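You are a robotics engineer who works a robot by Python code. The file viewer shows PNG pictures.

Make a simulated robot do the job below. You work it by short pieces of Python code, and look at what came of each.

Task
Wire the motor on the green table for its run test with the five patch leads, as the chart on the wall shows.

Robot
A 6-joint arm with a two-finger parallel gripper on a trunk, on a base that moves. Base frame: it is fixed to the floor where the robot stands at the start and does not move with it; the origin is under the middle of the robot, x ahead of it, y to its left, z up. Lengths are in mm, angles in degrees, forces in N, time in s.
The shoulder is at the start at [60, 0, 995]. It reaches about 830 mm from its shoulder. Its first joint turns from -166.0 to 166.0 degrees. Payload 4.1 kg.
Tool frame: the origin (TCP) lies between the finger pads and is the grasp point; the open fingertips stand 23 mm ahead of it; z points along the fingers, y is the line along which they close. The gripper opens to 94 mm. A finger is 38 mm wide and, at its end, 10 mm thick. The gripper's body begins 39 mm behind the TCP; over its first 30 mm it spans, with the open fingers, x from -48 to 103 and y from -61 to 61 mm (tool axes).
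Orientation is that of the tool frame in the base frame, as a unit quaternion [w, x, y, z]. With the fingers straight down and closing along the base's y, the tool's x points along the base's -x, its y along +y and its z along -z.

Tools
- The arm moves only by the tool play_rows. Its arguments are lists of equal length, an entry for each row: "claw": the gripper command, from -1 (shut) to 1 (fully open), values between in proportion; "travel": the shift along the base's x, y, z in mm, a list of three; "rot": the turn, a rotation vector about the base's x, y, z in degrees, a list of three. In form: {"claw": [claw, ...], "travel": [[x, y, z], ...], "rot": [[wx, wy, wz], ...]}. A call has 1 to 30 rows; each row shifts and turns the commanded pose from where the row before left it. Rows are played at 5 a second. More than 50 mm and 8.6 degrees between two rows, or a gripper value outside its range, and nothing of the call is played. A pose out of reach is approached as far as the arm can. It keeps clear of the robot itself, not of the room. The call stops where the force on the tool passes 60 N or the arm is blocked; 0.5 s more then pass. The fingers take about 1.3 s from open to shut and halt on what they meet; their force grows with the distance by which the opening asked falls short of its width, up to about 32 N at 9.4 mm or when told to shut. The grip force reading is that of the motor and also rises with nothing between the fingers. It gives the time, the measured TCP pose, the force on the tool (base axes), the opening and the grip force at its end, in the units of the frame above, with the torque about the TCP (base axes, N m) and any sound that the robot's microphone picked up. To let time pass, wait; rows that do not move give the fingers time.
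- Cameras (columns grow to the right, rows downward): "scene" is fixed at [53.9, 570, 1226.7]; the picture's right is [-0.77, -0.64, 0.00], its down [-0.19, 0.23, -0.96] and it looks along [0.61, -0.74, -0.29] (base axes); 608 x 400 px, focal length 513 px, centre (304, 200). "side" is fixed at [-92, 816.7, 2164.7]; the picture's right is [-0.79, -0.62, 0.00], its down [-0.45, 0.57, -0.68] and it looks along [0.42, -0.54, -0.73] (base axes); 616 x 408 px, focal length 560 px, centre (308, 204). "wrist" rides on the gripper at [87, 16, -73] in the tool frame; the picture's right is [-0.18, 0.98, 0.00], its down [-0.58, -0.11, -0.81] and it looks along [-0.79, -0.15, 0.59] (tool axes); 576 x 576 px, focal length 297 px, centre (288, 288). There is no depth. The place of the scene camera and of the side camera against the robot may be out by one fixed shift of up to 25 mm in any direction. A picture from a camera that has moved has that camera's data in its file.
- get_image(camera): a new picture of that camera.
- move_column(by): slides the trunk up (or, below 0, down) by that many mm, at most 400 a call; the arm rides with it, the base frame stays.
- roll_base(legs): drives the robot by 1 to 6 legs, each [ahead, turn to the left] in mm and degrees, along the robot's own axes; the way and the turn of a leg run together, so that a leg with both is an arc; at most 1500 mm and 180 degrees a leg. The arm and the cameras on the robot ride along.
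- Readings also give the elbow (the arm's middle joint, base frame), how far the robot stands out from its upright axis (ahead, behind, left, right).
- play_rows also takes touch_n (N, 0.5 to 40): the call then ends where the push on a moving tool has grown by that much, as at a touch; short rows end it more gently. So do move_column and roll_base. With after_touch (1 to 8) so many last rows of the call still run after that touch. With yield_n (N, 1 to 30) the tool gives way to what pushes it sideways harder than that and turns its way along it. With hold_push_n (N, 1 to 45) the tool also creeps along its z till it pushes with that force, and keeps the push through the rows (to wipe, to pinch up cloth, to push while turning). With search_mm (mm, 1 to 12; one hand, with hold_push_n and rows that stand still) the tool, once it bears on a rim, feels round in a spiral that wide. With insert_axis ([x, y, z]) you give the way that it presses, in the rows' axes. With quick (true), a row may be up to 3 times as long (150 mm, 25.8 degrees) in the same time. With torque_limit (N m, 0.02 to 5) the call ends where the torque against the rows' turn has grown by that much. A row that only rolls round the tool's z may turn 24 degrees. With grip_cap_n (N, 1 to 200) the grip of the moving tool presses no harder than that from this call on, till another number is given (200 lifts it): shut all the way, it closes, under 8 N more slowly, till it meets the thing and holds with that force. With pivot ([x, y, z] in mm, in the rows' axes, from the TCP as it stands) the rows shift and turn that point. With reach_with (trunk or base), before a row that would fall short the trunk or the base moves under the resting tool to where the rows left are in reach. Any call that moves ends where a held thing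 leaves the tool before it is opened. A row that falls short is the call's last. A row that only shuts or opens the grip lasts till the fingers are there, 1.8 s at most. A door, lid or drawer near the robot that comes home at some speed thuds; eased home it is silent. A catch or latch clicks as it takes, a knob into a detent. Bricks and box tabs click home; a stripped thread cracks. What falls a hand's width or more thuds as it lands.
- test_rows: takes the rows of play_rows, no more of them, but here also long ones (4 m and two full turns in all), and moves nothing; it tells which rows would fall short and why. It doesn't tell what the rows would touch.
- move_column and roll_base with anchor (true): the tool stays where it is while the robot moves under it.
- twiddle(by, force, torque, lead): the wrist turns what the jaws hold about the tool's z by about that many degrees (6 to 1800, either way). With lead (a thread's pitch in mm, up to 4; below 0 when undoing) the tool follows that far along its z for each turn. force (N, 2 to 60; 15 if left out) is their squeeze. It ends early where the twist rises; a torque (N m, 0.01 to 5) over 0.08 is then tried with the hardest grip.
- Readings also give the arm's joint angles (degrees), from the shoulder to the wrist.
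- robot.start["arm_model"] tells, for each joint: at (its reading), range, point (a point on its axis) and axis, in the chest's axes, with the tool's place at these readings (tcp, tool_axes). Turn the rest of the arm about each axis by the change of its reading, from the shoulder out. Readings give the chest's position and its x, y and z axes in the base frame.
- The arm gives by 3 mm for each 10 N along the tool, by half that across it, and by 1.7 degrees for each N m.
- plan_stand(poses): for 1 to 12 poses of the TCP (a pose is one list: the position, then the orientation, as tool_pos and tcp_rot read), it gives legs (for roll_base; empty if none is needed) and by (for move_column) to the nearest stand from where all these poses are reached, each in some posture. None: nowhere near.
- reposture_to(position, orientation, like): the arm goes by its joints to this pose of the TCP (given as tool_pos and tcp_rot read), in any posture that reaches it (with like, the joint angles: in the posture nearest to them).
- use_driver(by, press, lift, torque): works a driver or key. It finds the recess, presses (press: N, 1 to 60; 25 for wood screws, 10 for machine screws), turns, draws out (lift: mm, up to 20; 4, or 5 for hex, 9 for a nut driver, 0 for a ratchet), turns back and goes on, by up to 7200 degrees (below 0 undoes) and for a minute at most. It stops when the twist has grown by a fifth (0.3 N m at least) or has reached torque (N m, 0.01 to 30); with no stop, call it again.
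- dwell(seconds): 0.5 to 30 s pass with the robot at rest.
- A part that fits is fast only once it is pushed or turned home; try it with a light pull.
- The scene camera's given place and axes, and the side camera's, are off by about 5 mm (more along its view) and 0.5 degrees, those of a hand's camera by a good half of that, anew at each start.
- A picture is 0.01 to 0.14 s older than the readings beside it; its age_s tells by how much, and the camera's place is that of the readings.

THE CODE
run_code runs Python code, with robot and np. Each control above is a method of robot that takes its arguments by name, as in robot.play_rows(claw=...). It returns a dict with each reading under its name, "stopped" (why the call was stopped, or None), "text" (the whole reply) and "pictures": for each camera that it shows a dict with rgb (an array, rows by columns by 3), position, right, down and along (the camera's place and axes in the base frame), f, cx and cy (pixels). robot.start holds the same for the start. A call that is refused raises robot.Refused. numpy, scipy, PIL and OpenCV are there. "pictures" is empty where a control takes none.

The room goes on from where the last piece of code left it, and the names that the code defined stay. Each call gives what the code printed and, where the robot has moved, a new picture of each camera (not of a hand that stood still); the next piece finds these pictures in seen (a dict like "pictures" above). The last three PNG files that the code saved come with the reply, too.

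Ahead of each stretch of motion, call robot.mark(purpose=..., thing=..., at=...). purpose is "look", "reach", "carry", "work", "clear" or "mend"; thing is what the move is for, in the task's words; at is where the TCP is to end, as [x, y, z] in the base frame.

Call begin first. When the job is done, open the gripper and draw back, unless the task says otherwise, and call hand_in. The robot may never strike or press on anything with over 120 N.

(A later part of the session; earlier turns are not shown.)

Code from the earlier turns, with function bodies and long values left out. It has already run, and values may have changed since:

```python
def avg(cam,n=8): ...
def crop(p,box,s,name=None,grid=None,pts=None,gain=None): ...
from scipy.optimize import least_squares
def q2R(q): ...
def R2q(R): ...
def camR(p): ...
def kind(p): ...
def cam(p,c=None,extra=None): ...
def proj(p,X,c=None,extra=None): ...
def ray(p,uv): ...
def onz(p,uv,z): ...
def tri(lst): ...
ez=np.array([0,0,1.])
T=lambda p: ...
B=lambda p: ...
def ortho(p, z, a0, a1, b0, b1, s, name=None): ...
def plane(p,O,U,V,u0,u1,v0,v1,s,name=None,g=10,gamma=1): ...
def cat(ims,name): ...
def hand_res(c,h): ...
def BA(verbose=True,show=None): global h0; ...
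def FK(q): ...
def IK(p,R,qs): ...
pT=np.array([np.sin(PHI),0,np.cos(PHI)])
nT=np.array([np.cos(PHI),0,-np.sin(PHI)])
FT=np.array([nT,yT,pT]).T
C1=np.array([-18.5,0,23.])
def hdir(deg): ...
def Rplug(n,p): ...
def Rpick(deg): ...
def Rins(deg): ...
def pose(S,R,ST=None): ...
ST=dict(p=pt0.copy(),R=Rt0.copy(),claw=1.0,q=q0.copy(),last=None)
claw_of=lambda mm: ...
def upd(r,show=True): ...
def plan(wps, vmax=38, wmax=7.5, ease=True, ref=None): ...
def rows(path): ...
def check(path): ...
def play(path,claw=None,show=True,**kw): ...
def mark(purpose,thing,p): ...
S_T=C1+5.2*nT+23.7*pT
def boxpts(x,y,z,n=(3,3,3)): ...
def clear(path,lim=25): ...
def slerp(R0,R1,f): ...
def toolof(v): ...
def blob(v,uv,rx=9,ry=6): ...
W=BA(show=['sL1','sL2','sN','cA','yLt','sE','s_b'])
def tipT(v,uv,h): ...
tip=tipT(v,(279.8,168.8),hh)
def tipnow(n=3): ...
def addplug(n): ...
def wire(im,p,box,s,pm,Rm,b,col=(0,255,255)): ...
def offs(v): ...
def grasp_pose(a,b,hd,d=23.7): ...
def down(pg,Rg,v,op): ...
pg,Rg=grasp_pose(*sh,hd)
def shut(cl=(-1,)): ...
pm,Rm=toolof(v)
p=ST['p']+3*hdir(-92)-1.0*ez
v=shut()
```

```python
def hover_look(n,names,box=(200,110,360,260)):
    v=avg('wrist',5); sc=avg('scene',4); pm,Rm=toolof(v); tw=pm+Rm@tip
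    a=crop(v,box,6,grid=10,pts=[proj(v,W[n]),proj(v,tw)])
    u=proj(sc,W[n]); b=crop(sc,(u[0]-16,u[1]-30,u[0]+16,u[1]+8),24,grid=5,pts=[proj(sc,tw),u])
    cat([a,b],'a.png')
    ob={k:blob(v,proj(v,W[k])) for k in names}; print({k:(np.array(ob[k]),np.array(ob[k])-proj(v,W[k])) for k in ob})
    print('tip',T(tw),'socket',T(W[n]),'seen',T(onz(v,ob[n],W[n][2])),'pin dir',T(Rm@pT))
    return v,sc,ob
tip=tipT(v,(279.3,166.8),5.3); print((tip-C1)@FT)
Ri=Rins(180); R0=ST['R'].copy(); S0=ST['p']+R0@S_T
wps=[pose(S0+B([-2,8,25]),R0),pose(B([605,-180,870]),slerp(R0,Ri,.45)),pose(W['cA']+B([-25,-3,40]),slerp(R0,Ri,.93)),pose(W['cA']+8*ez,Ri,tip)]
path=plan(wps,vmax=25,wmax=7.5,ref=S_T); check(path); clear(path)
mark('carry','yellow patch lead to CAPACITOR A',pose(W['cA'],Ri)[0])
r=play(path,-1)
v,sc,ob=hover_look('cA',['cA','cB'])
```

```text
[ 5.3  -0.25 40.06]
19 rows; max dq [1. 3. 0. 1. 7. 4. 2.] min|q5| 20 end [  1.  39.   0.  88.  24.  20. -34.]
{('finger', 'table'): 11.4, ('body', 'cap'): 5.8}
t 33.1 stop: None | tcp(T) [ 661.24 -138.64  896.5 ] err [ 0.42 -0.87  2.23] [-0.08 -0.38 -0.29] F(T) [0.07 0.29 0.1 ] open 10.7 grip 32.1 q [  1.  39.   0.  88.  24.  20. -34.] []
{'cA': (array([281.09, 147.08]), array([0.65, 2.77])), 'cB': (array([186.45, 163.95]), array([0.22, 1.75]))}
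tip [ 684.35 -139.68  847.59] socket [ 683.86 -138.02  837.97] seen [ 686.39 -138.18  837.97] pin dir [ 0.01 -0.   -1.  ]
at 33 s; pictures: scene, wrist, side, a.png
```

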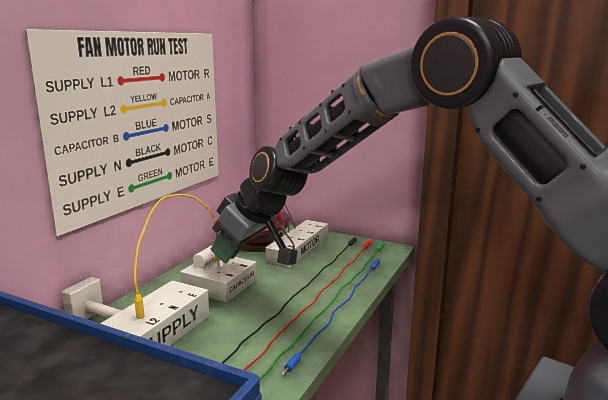

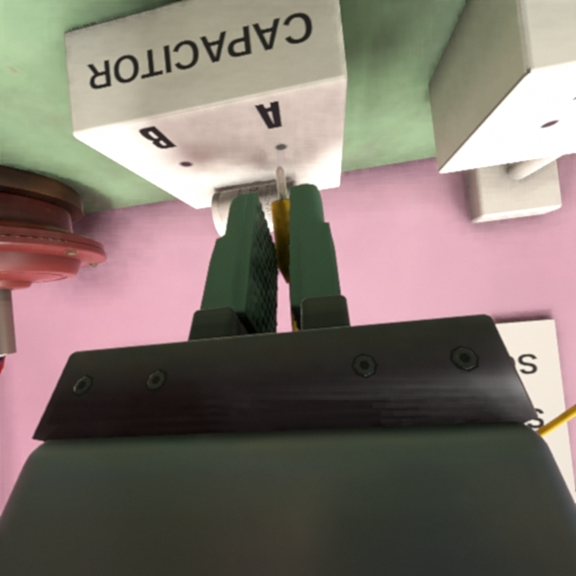

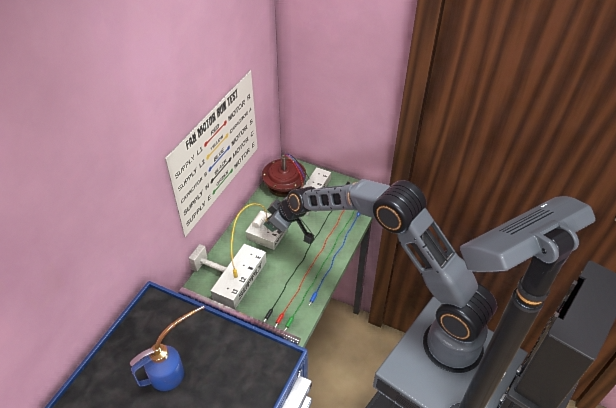

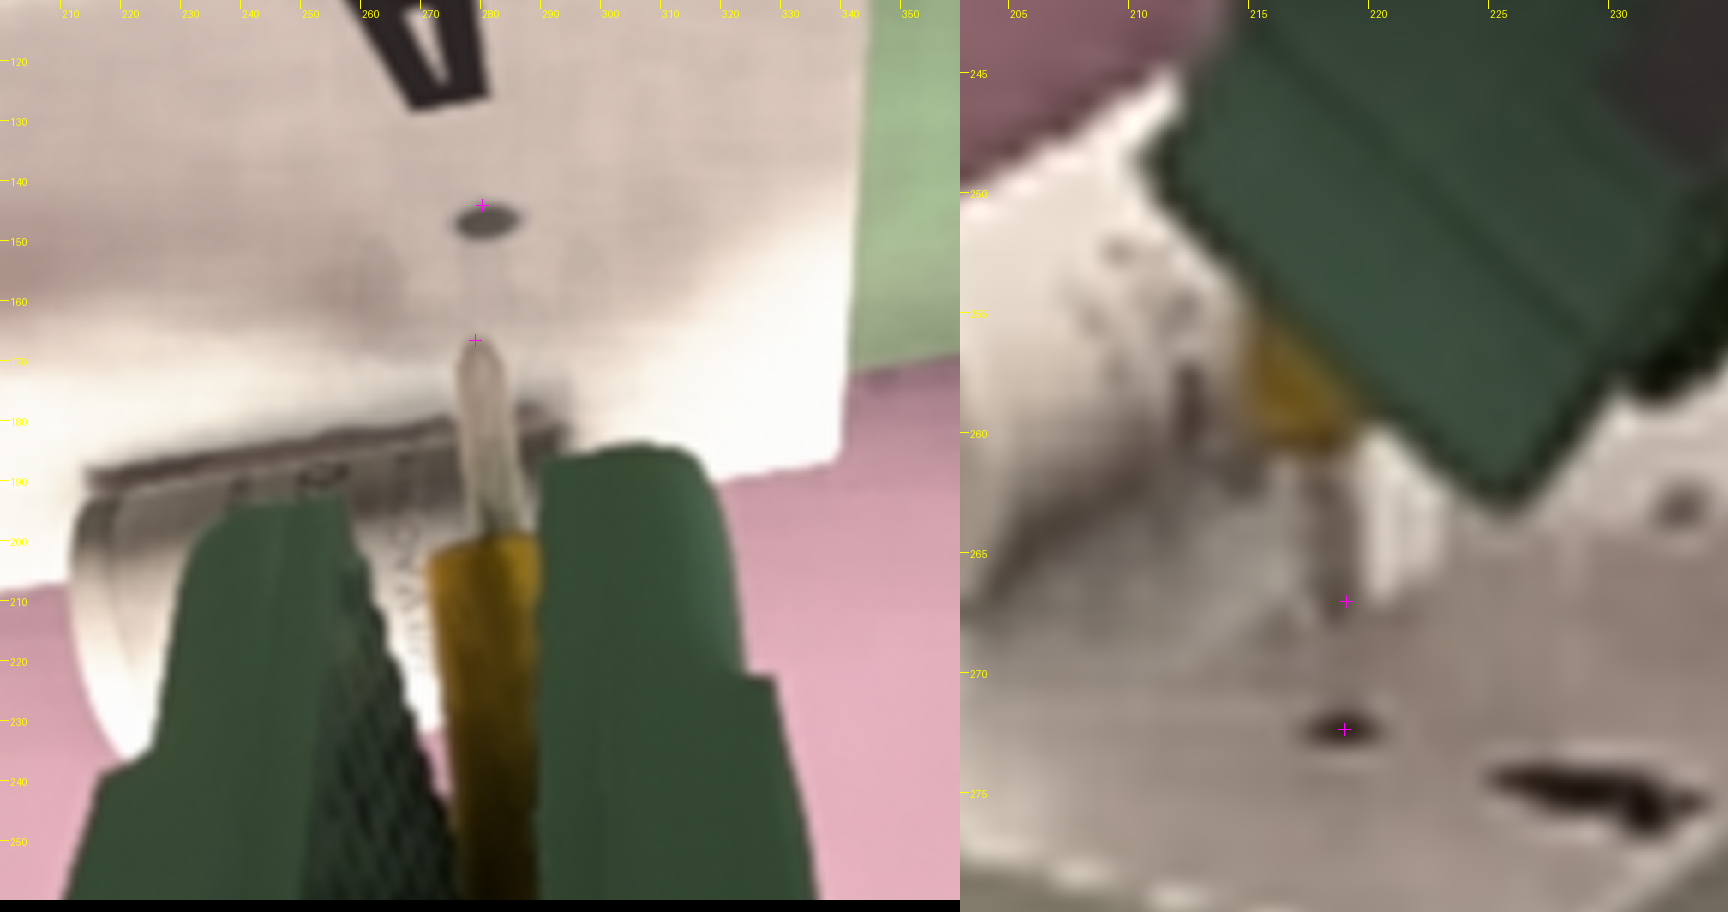

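```python
def relfix(v,ob):
    f=lambda d: np.r_[np.concatenate([(proj(v,W[k]+d)-np.array(ob[k]))/.2 for k in ob]),d/1.0]
    return least_squares(f,np.zeros(3)).x
def err_of(v,ob,n):
    d=relfix(v,ob); pm,Rm=toolof(v); e=W[n]+d-(pm+Rm@tip); print('view shift',T(d),'socket - tip',T(e)); return e
def insert(e,thing,over=10.5):
    R=ST['R'].copy(); l=R@nT; H=-e[2]
    p0=ST['p']+np.array([e[0],e[1],0])-H*ez   # tip level with the box top
    mark('work',thing,p0-15*ez)
    ks=[k for k in (5,2.5) if k<H-1]+[0.5,-2,-4.5,-6.5]
    r=play([(p0+k*ez,R) for k in ks],-1,touch_n=5)
    if r['stopped']: print('STOPPED early'); return False,p0,R
    r=play([(p0-k*ez+l*s,R) for k,s in ((10,0),(14,.2),(18,.5),(21.5,.8),(15+over-1,1),(15+over,1))],-1)
    ok='snap' in str(r.get('heard',''))
    v=avg('wrist',2); pm,Rm=toolof(v); print('snap',ok,'tip z',(pm+Rm@tip)[2],(ST['mp']+ST['mR']@tip)[2])
    crop(v,(250,160,315,230),10,'b.png',grid=10)
    return ok,p0,R
e=err_of(v,ob,'cA')
ok,p0,R0=insert(e,'yellow patch lead into CAPACITOR A')
```

```text
view shift [-0.17  0.14  1.15] socket - tip [-0.66  1.8  -8.47]
t 34.9 stop: stopped in row 6: the force on the tool changed by as much as was asked; the commanded pose now lies on the row's line, as far along as the tool got | tcp(T) [ 660.81 -136.9   885.8 ] err [0. 0. 0.] [0. 0. 0.] F(T) [-0.85  0.3   0.5 ] open 10.7 grip 32.2 q [  1.  40.   0.  88.  25.  18. -35.] []
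STOPPED early
at 35 s; pictures: scene, wrist, side
```

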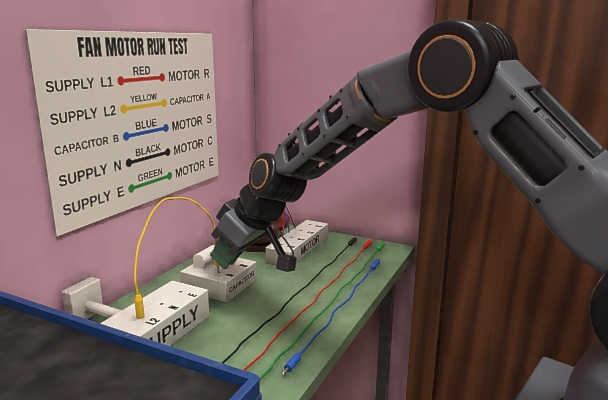

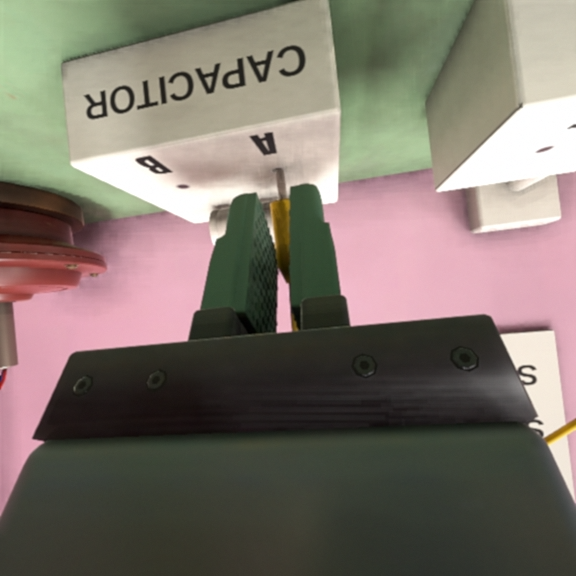

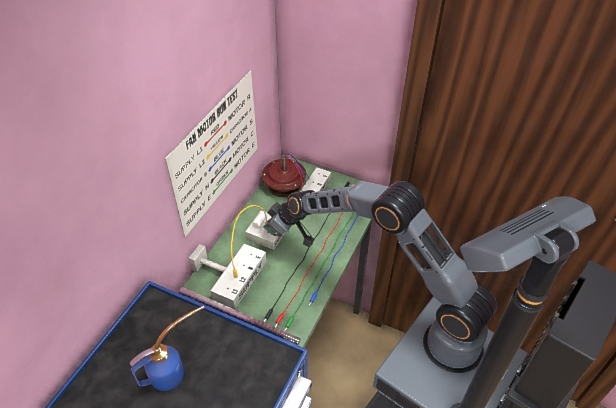

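```python
v=avg('wrist',6); sc=avg('scene',4); pm,Rm=toolof(v); tw=pm+Rm@tip
obB={'cB':blob(v,proj(v,W['cB']))}; d=relfix(v,obB); print(T(d),T(W['cA']+d-tw))
u=proj(sc,W['cA'])
cat([crop(v,(255,150,305,210),16,grid=10,pts=[proj(v,W['cA']+d),proj(v,tw)]),crop(sc,(u[0]-16,u[1]-30,u[0]+16,u[1]+8),24,grid=5,pts=[u])],'a.png')
```

```text
[0.64 0.14 1.32] [ 0.2  -1.23  1.13]
at 35 s; pictures: a.png
```

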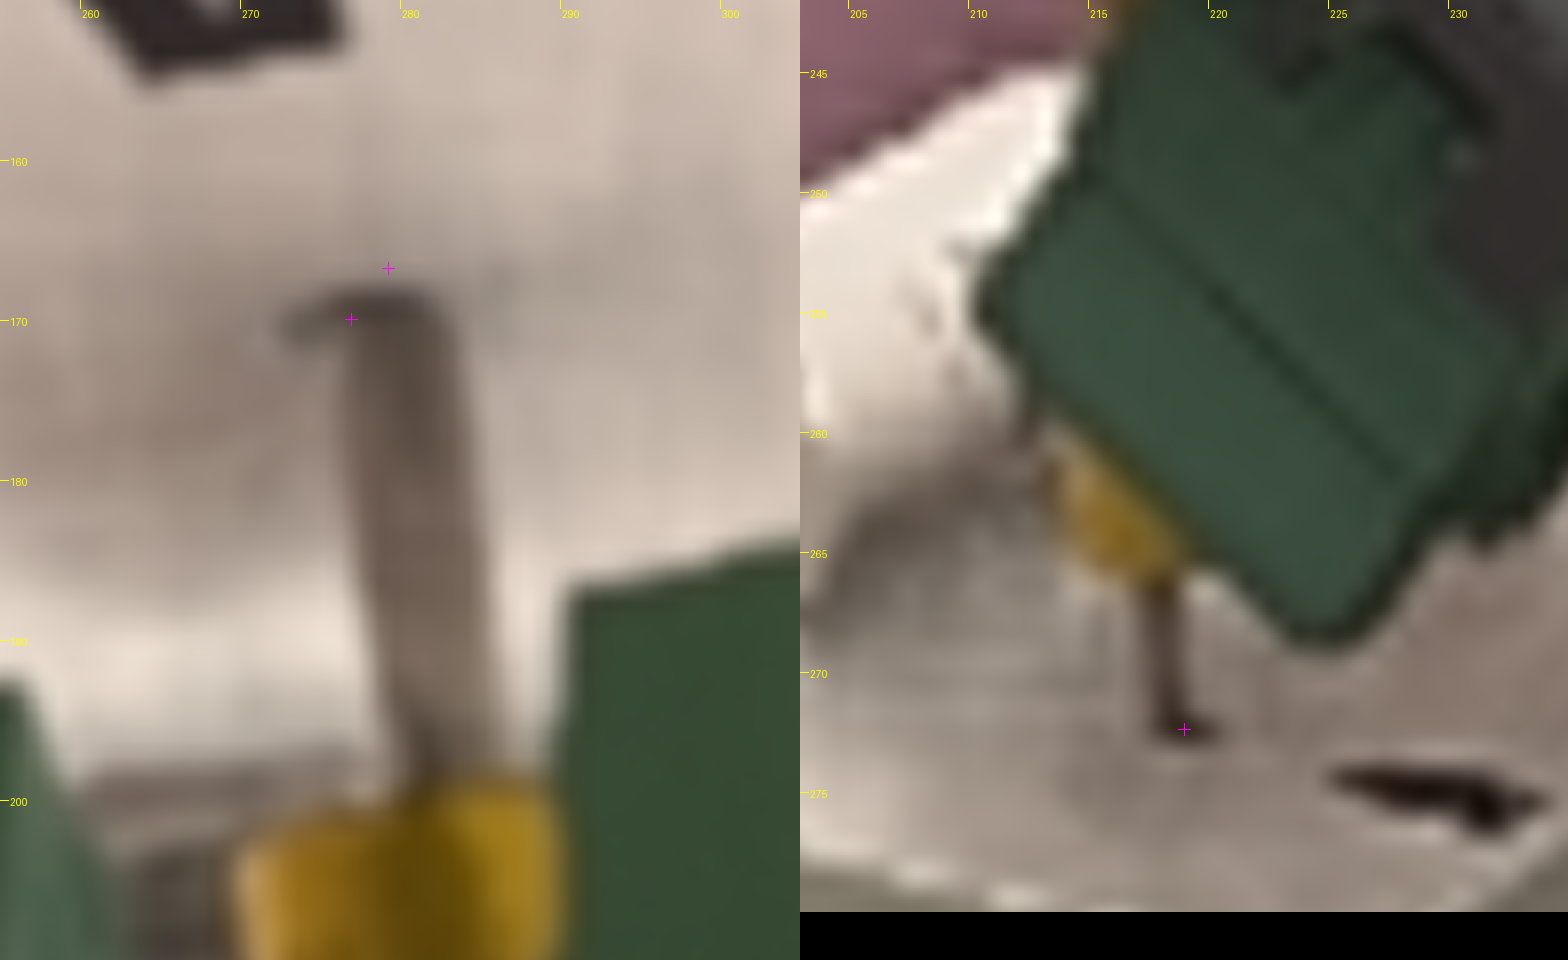

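```python
def play(path,claw=None,show=True,**kw):
    n=len(path)
    if claw is None: claw=ST['claw']
    cl=[float(claw)]*n if np.isscalar(claw) else [float(c) for c in claw]
    for i in range(0,n,30):
        part=path[i:i+30]; tr,ro=rows(part); start=(ST['p'].copy(),ST['R'].copy())
        r=robot.play_rows(claw=cl[i:i+30],travel=tr,rot=ro,**kw)
        ST['p'],ST['R']=part[-1][0].copy(),part[-1][1].copy();ST['claw']=cl[i:i+30][-1]
        upd(r,show)
        if r['stopped']:
            if 'as far along' in r['stopped']:
                pts=[start]+part;best=None
                for (a,Ra),(b,Rb) in zip(pts[:-1],pts[1:]):
                    f=np.clip((ST['mp']-a)@(b-a)/max((b-a)@(b-a),1e-9),0,1); c=a+f*(b-a); dd=np.linalg.norm(c-ST['mp'])
                    if best is None or dd<best[0]: best=(dd,c,slerp(Ra,Rb,f))
                ST['p'],ST['R']=best[1],best[2]
            break
    return r
def press(p0,R,over=10.5):
    l=R@nT
    r=play([(p0-k*ez+l*s,R) for k,s in ((10,0),(14,.2),(18,.5),(21.5,.8),(15+over-1,1),(15+over,1))],-1)
    ok='snap' in str(r.get('heard',''))
    v=avg('wrist',2); pm,Rm=toolof(v); print('snap',ok,'tip z',(pm+Rm@tip)[2],(ST['mp']+ST['mR']@tip)[2])
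    crop(v,(250,160,315,230),10,'b.png',grid=10)
    return ok
R0=ST['R'].copy(); p0=ST['p']+B([-.3,-1.1,1.1])
r=play([(p0-k*ez,R0) for k in (0.5,2.5,4.5,6.5)],-1,touch_n=5)
if not r['stopped']: ok=press(p0,R0)
```

```text
t 36.3 stop: stopped in row 4: the force on the tool changed by as much as was asked; the commanded pose now lies on the row's line, as far along as the tool got | tcp(T) [ 660.48 -137.03  885.  ] err [0. 0. 0.] [0. 0. 0.] F(T) [-2.71 -1.53 -0.9 ] open 10.7 grip 31.8 q [  1.  40.   0.  89.  25.  18. -35.] []
at 36 s; pictures: scene, wrist, side
```

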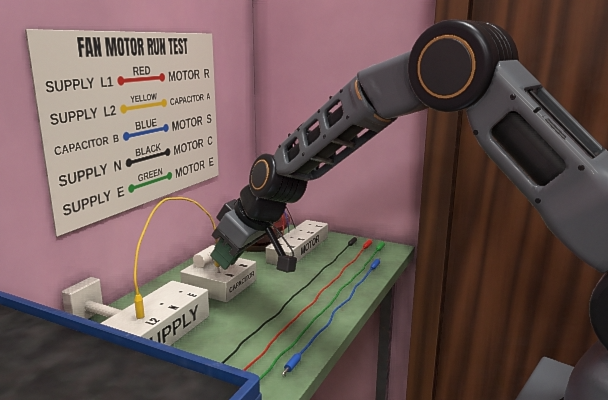

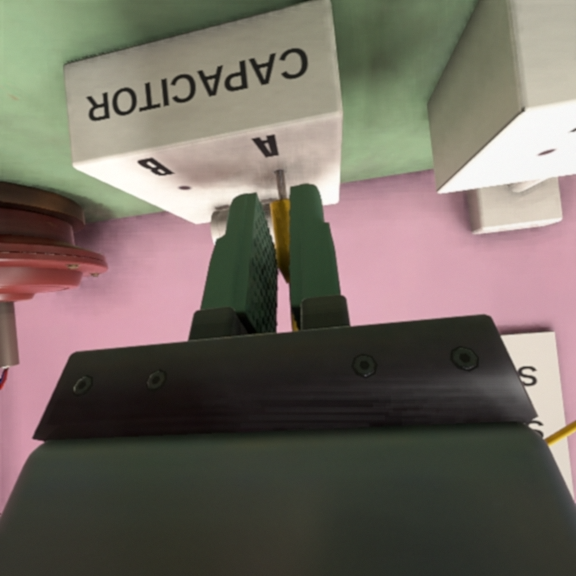

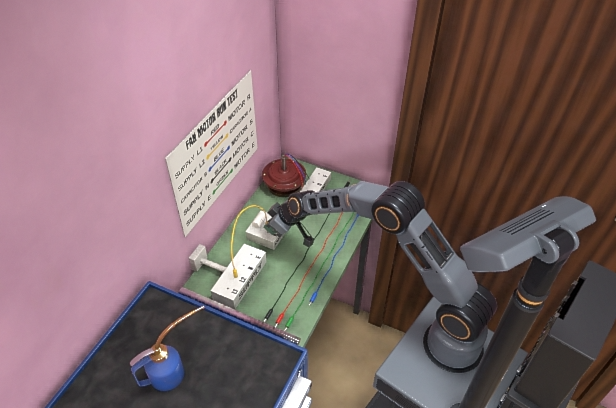

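```python
v=avg('wrist',6); sc=avg('scene',4); pm,Rm=toolof(v); tw=pm+Rm@tip
obB={'cB':blob(v,proj(v,W['cB']))}; d=relfix(v,obB); print(T(d),T(W['cA']+d-tw),T(ST['last']['wrist_torque']))
u=proj(sc,W['cA'])
cat([crop(v,(255,150,305,210),16,grid=10,pts=[proj(v,W['cA']+d),proj(v,tw)]),crop(sc,(u[0]-16,u[1]-30,u[0]+16,u[1]+8),24,grid=5,pts=[u])],'a.png')
```

```text
[ 0.8  -0.09  2.01] [-0.67 -0.01  2.26] [-0.07  0.08  0.  ]
at 36 s; pictures: a.png
```

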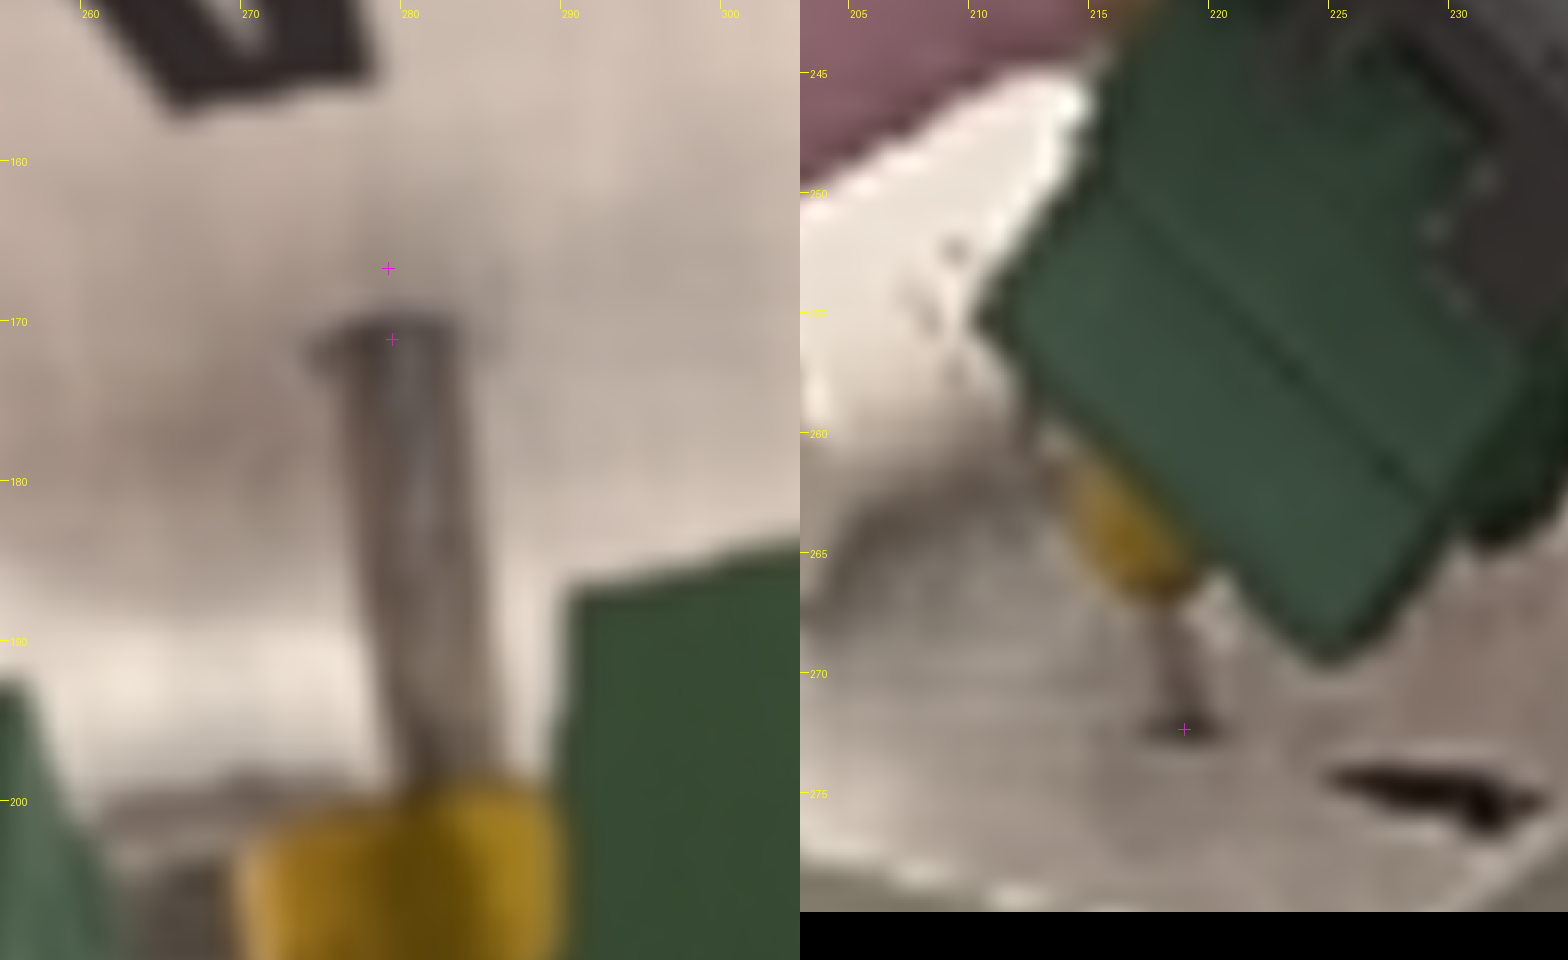

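```python
R0=ST['R'].copy(); p0=ST['p']+B([-1.1,-.5,2.2])
r=play([(p0-k*ez,R0) for k in (2.5,4.5,6.5,8)],-1,touch_n=9)
if not r['stopped']: ok=press(p0,R0)
```

```text
t 37.4 stop: None | tcp(T) [ 660.29 -137.39  883.  ] err [0.58 0.   3.  ] [ 0.09 -0.5   0.26] F(T) [ 0.54 -3.    3.5 ] open 10.7 grip 32.0 q [  1.  40.   0.  89.  27.  18. -37.] []
t 38.7 stop: None | tcp(T) [ 660.53 -137.24  871.1 ] err [1.82 0.15 8.61] [ 0.24 -1.1   0.41] F(T) [-0.1 -0.9 15.9] open 10.7 grip 31.6 q [  1.  41.   0.  89.  31.  16. -42.] [('heard', 'snap')]
snap True tip z 822.6642467641966 823.4630565766568
at 39 s; pictures: scene, wrist, side, b.png
```

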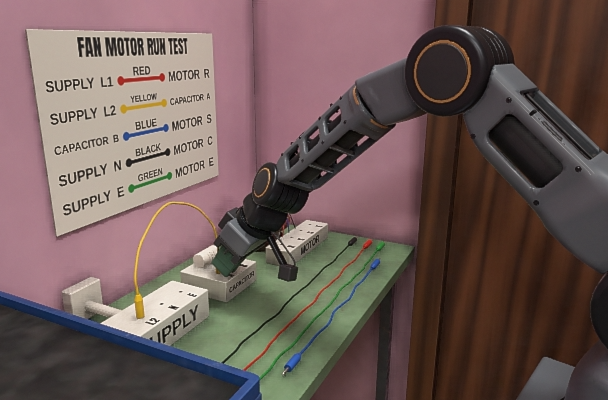

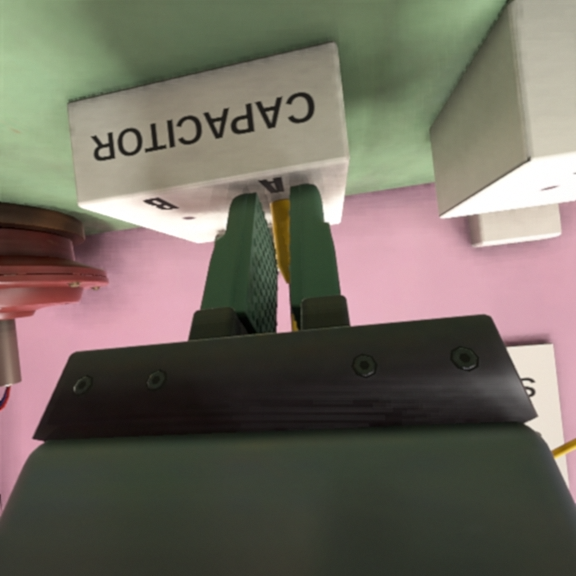

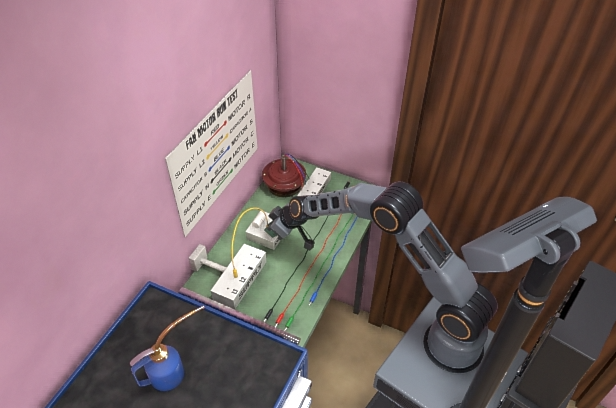

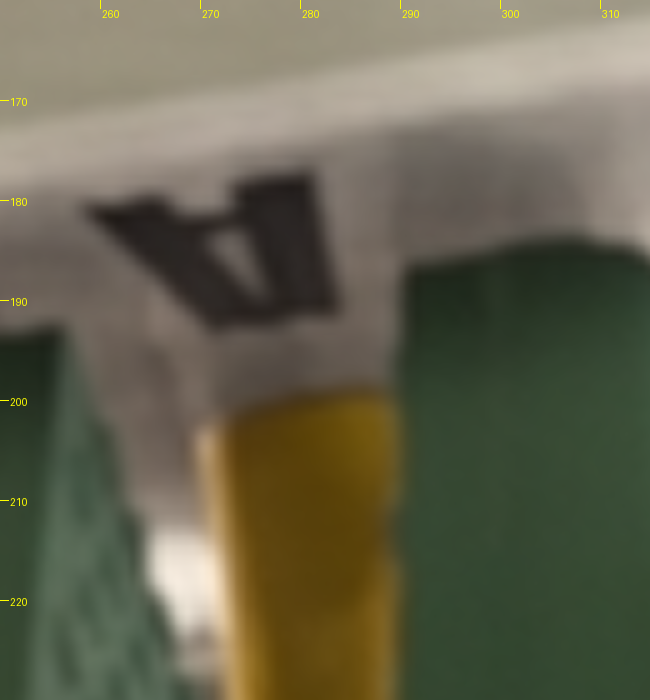

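```python
def pullcheck(p0,R):
    pn=p0-15*ez
    r=play([(pn-4*ez,R),(pn+0.5*ez,R),(pn+2.0*ez,R)],-1)
    v=avg('wrist',2); pm,Rm=toolof(v); print('pull',r['wrist_force'][2],'tip z',(pm+Rm@tip)[2],(ST['mp']+ST['mR']@tip)[2])
    return crop(v,(250,160,315,230),10,'b.png',grid=10)
def leave(n,thing,pg,Rg,op,mids,thing2,hov=50,vmax=32):
    addplug(n); R=ST['R'].copy(); pn=ST['p'].copy(); l=R@nT
    wps=[(pn+35*l+28*ez,R)]+[(B(m),slerp(R,Rg,f)) for m,f in mids]+[(pg+(hov+12)*ez,Rg),(pg+hov*ez,Rg)]
    path=plan(wps,vmax=vmax,wmax=7.7); check(path); clear(path,15)
    mark('clear',thing,pn+35*l+28*ez)
    play([(pn,R)],claw_of(26))
    mark('reach',thing2,pg)
    k=len(path); r=play(path,[claw_of(26)]*4+[claw_of(op)]*(k-4))
    return avg('wrist',4)
def plugview(v,a,b,name='a.png',w=45):
    ortho(v,805.2,a-w,a+w,b-w-10,b+w+10,10,name)
pullcheck(p0,R0)
assert ST['last']['wrist_force'][2]<0 and (ST['mp']+ST['mR']@tip)[2]<825.3
pg,Rg=grasp_pose(464.1,14,90)
v=leave('cA','yellow patch lead, second plug',pg,Rg,22,[((540,-80,925),.5)],'blue patch lead, first plug')
plugview(v,464,0); print(T(offs(v)))
```

```text
t 39.4 stop: None | tcp(T) [ 661.06 -137.16  871.6 ] err [ 1.35  0.24 -3.4 ] [-0.07 -0.01  0.22] F(T) [ 1.29 -3.78 -4.2 ] open 10.7 grip 32.0 q [  1.  41.   0.  89.  27.  17. -38.] []
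pull -4.2 tip z 822.6222462033586 823.4900802491376
19 rows; max dq [ 1.  5.  0.  5.  5.  6. 11.] min|q5| 17 end [  7.  35.   0. 110.  54.  72.  35.]
{('finger', 'plug_cA'): 2.4}
t 40.8 stop: None | tcp(T) [ 659.97 -137.01  872.3 ] err [ 0.25  0.39 -2.7 ] [-0.09  0.21  0.22] F(T) [-0.64 -0.57 -0.4 ] open 25.8 grip 0.1 q [  1.  41.   0.  89.  27.  17. -37.] []
t 44.9 stop: None | tcp(T) [464.04 -18.2  876.3 ] err [-0.06 -0.27 -1.65] [ 0.23 -0.15 -0.07] F(T) [-0.26 -0.25  0.3 ] open 21.7 grip 0.1 q [  8.  34.   0. 110.  54.  72.  34.] []
[ 0.18 -0.52 -1.84]
at 45 s; pictures: scene, wrist, side, b.png, a.png
```

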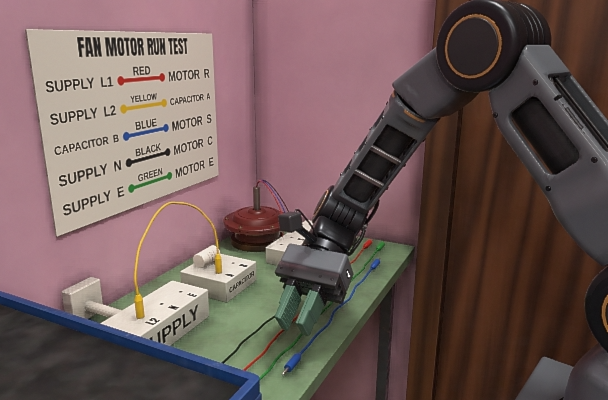

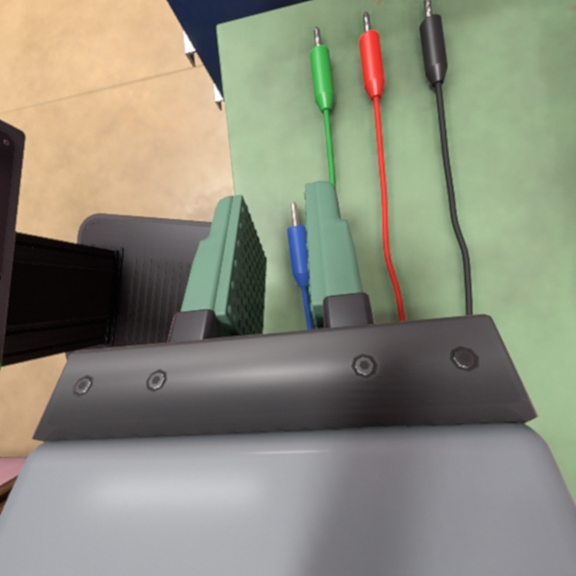

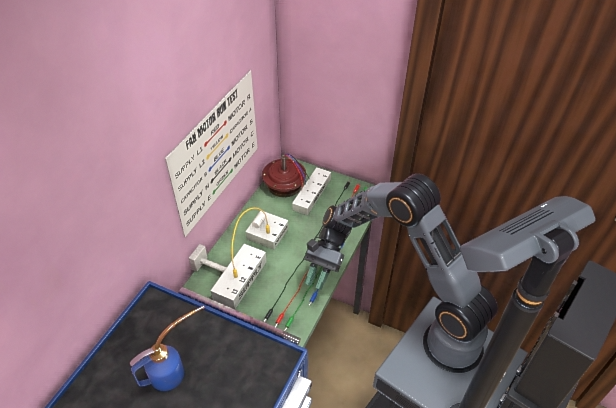

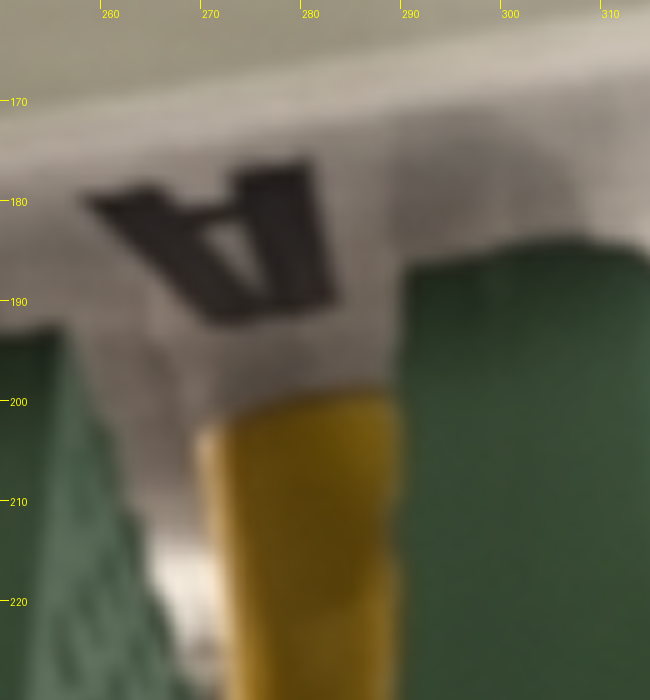

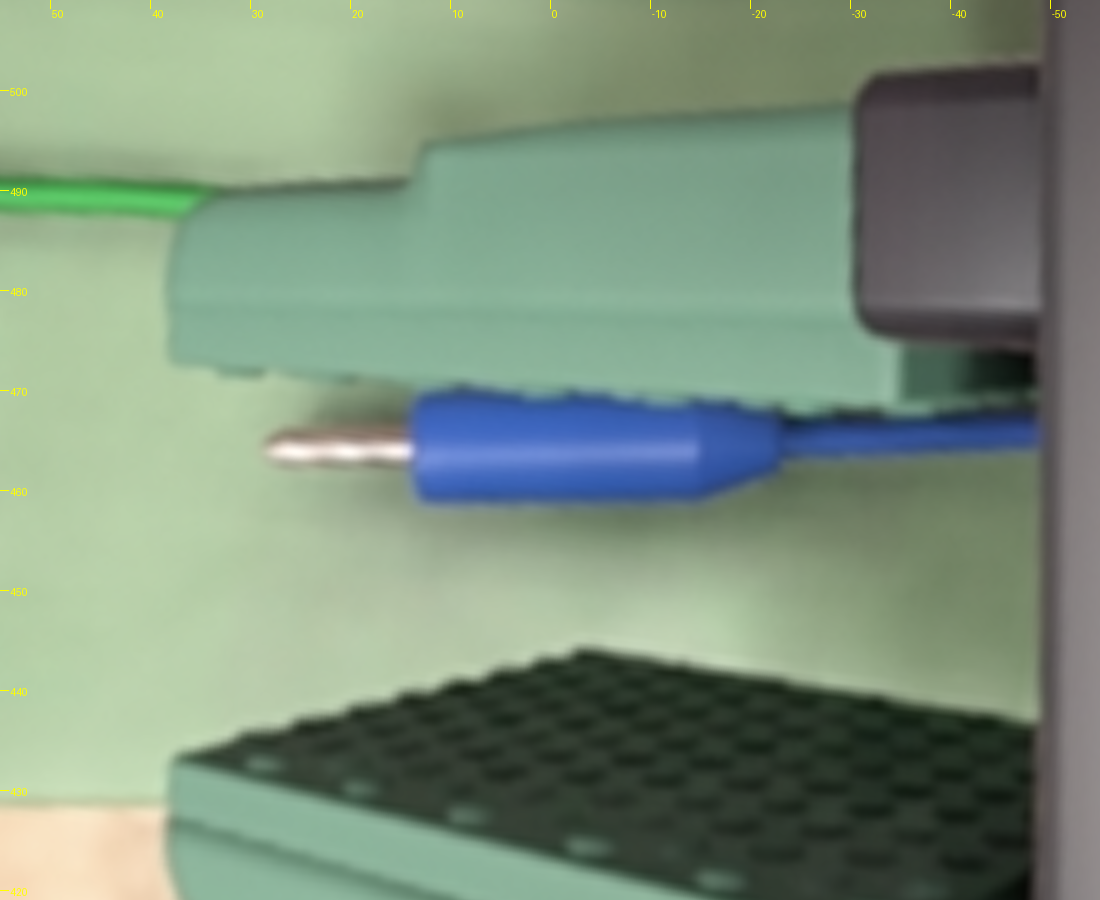

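```python
def down(pg,Rg,v,op):
    o=offs(v); p=pg-np.array([.7,.7,.9])*o
    path=plan([(p+5*ez,Rg)],vmax=18)+[(p+1.5*ez,Rg),(p,Rg)]; clear(path,8)
    r=play(path,claw_of(op))
    v=avg('wrist',2); pm,Rm=toolof(v); print('C1',T(pm+Rm@C1),T(ST['mp']+ST['mR']@C1))
    crop(v,(200,150,370,310),6,'c.png',grid=20,pts=[proj(v,pm+Rm@(S_T+k*pT)) for k in(0,15,-30)])
    return r
pg,Rg=grasp_pose(464.3,13.8,90)
mark('reach','blue patch lead, first plug',pg)
r=down(pg,Rg,v,22)
if not r['stopped'] and r['wrist_force'][2]<6: v=shut()
```

```text
{('finger', 'table'): 1.2}
t 46.5 stop: None | tcp(T) [464.2  -18.85 828.6 ] err [ 0.02 -1.09 -1.01] [ 0.09 -0.24 -0.12] F(T) [-0.08  1.45  4.8 ] open 21.7 grip 0.1 q [  7.  42.   0. 109.  56.  69.  30.] []
C1 [465.42  -9.7  800.38] [464.34 -10.6  800.26]
t 47.7 stop: None | tcp(T) [464.17 -18.95 828.6 ] err [ 0.   -1.18 -1.31] [ 0.31 -0.21 -0.11] F(T) [ 0.53 -1.25  0.  ] open 11.0 grip 32.3 q [  7.  42.   0. 109.  56.  69.  30.] []
C1 [465.44  -9.75 800.39] [464.33 -10.59 800.29]
at 48 s; pictures: scene, wrist, side, c.png, a.png
```

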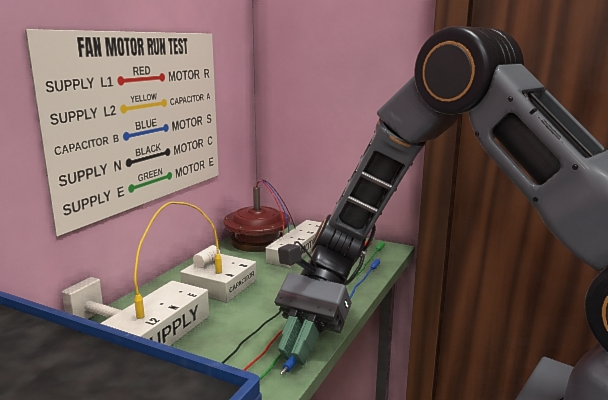

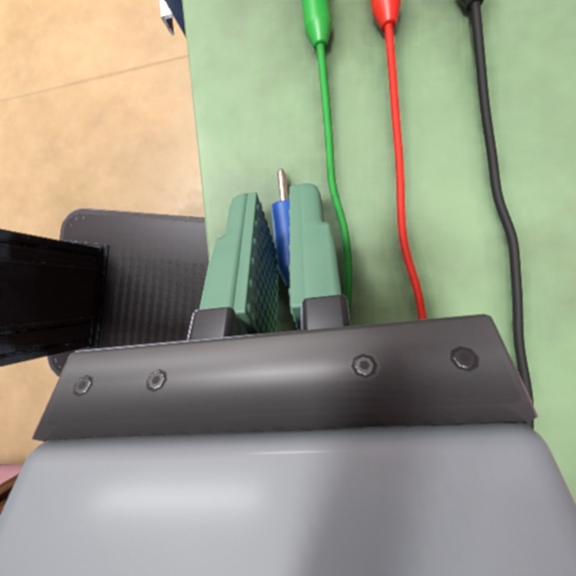

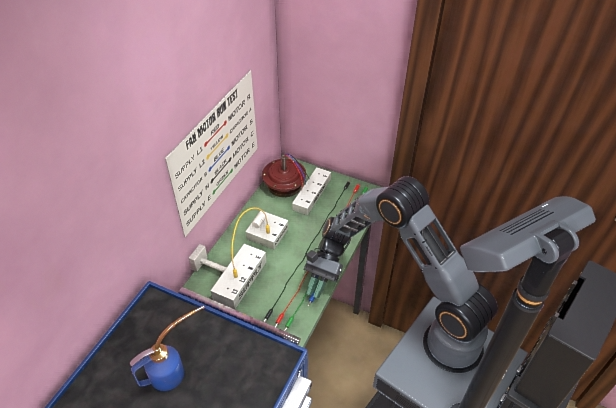

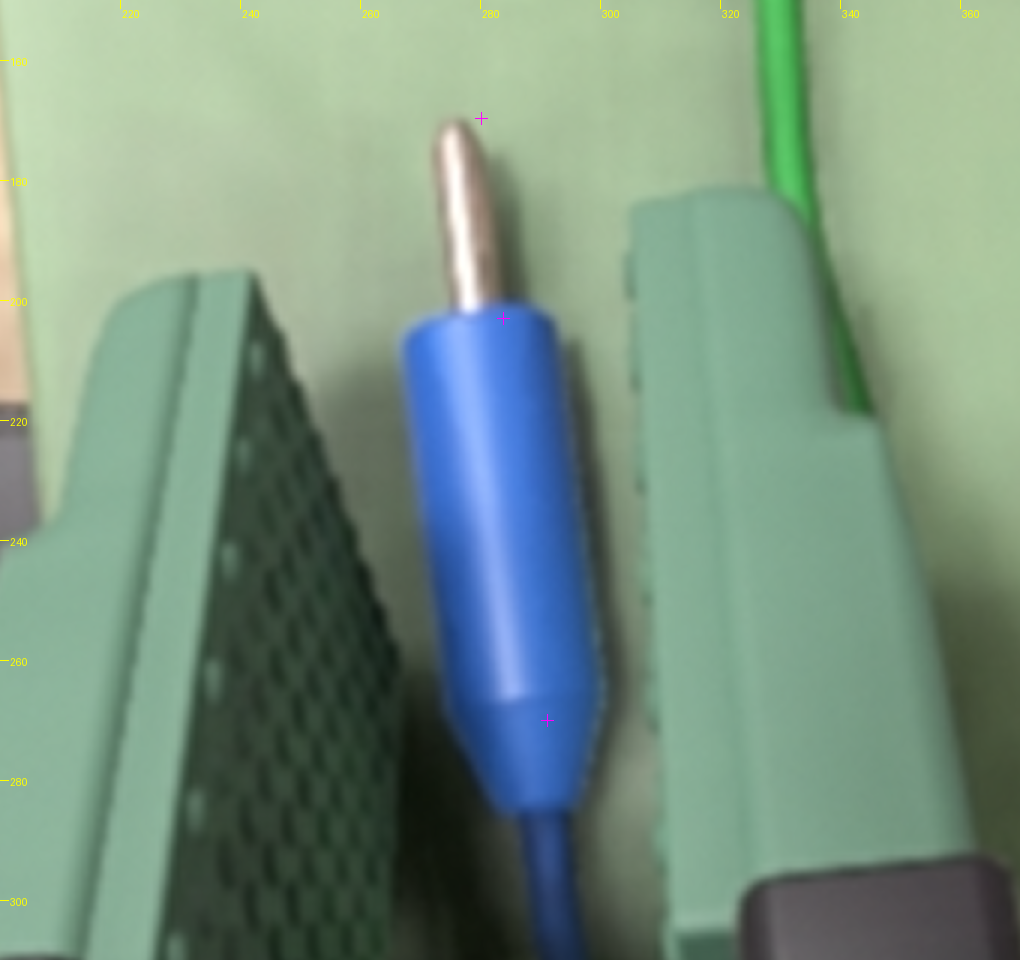

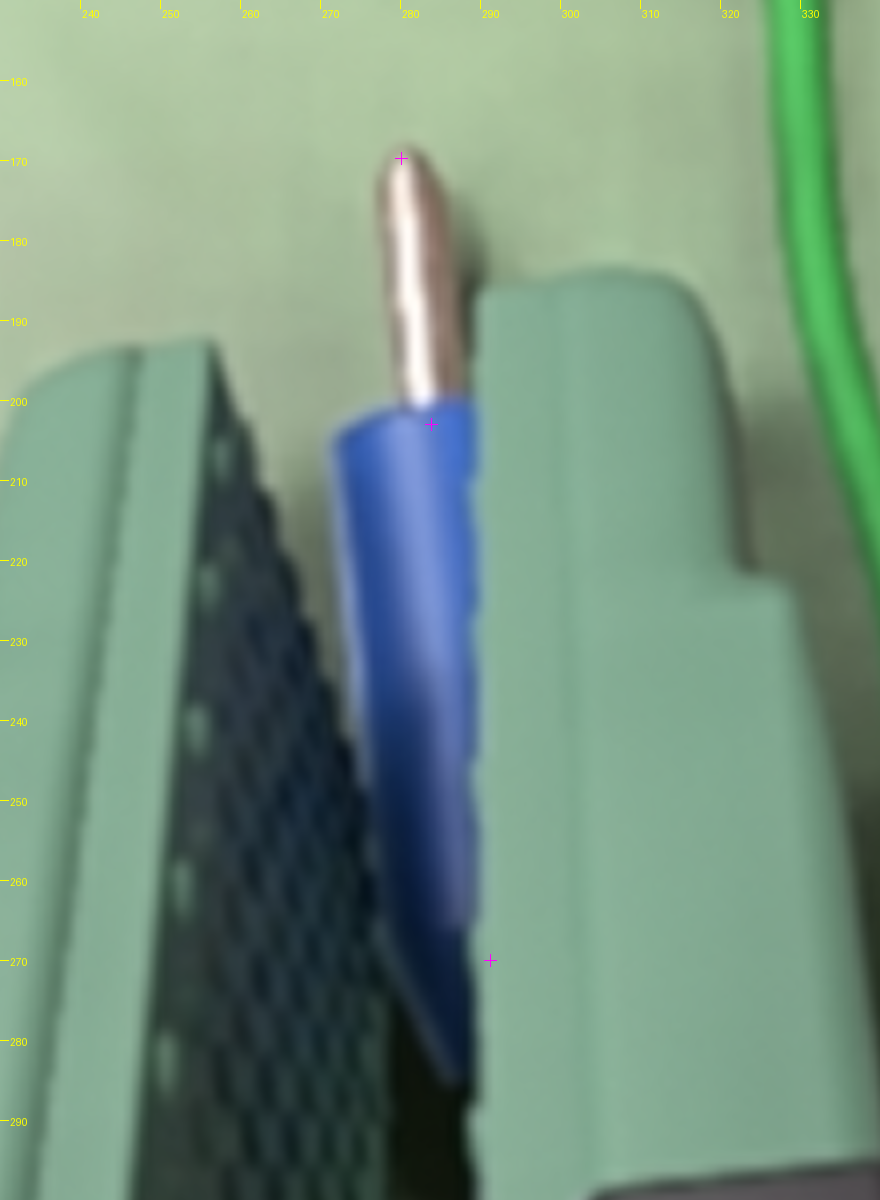

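```python
def carry(n,hd,mids,thing,lift=B([0,0,25]),H=7,go=True):
    Ri=Rins(hd); R0=ST['R'].copy(); S0=ST['p']+R0@S_T; o=offs(v)*.7
    wps=[pose(S0+lift,R0)]+[pose(B(m),slerp(R0,Ri,f)) for m,f in mids]+[pose(W[n]-o+(H+14)*ez,Ri,tip)]
    path=plan(wps,vmax=27,wmax=7.6,ref=S_T)
    path+=[pose(W[n]-o+(H+k)*ez,Ri,tip) for k in (8,3,0)]
    check(path); clear(path,15)
    if go:
        mark('carry',thing,pose(W[n],Ri)[0]); return play(path,-1)
tip=tipT(v,(280.8,168.2),5.2); print((tip-C1)@FT)
r=carry('cB',172,[((510,-85,865),.45),((600,-160,880),.85),((668,-183,880),1)],'blue patch lead to CAPACITOR B',lift=B([2,-12,25]))
v,sc,ob=hover_look('cB',['cB'])
e=err_of(v,ob,'cB')
crop(sc,(170,170,420,380),5,'b.png')
```

```text
[ 5.2   0.33 39.37]
22 rows; max dq [1. 3. 0. 4. 4. 5. 5.] min|q5| 20 end [  4.  41.   0.  85.  15.  20. -21.]
{('finger', 'table'): 14.8}
t 52.5 stop: None | tcp(T) [ 661.19 -178.74  893.  ] err [ 0.55  0.85 -0.47] [ 0.3  -0.04  0.25] F(T) [-0.51  0.01 -0.1 ] open 11.0 grip 32.3 q [  4.  41.   0.  85.  16.  20. -22.] []
{'cB': (array([273.53, 154.57]), array([-0.93,  4.81]))}
tip [ 683.27 -180.86  847.25] socket [ 683.99 -183.01  837.99] seen [ 687.99 -184.86  837.99] pin dir [ 0.  0. -1.]
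view shift [ 0.62 -0.86  1.71] socket - tip [ 1.35 -3.01 -7.55]
at 53 s; pictures: scene, wrist, side, a.png, b.png
```

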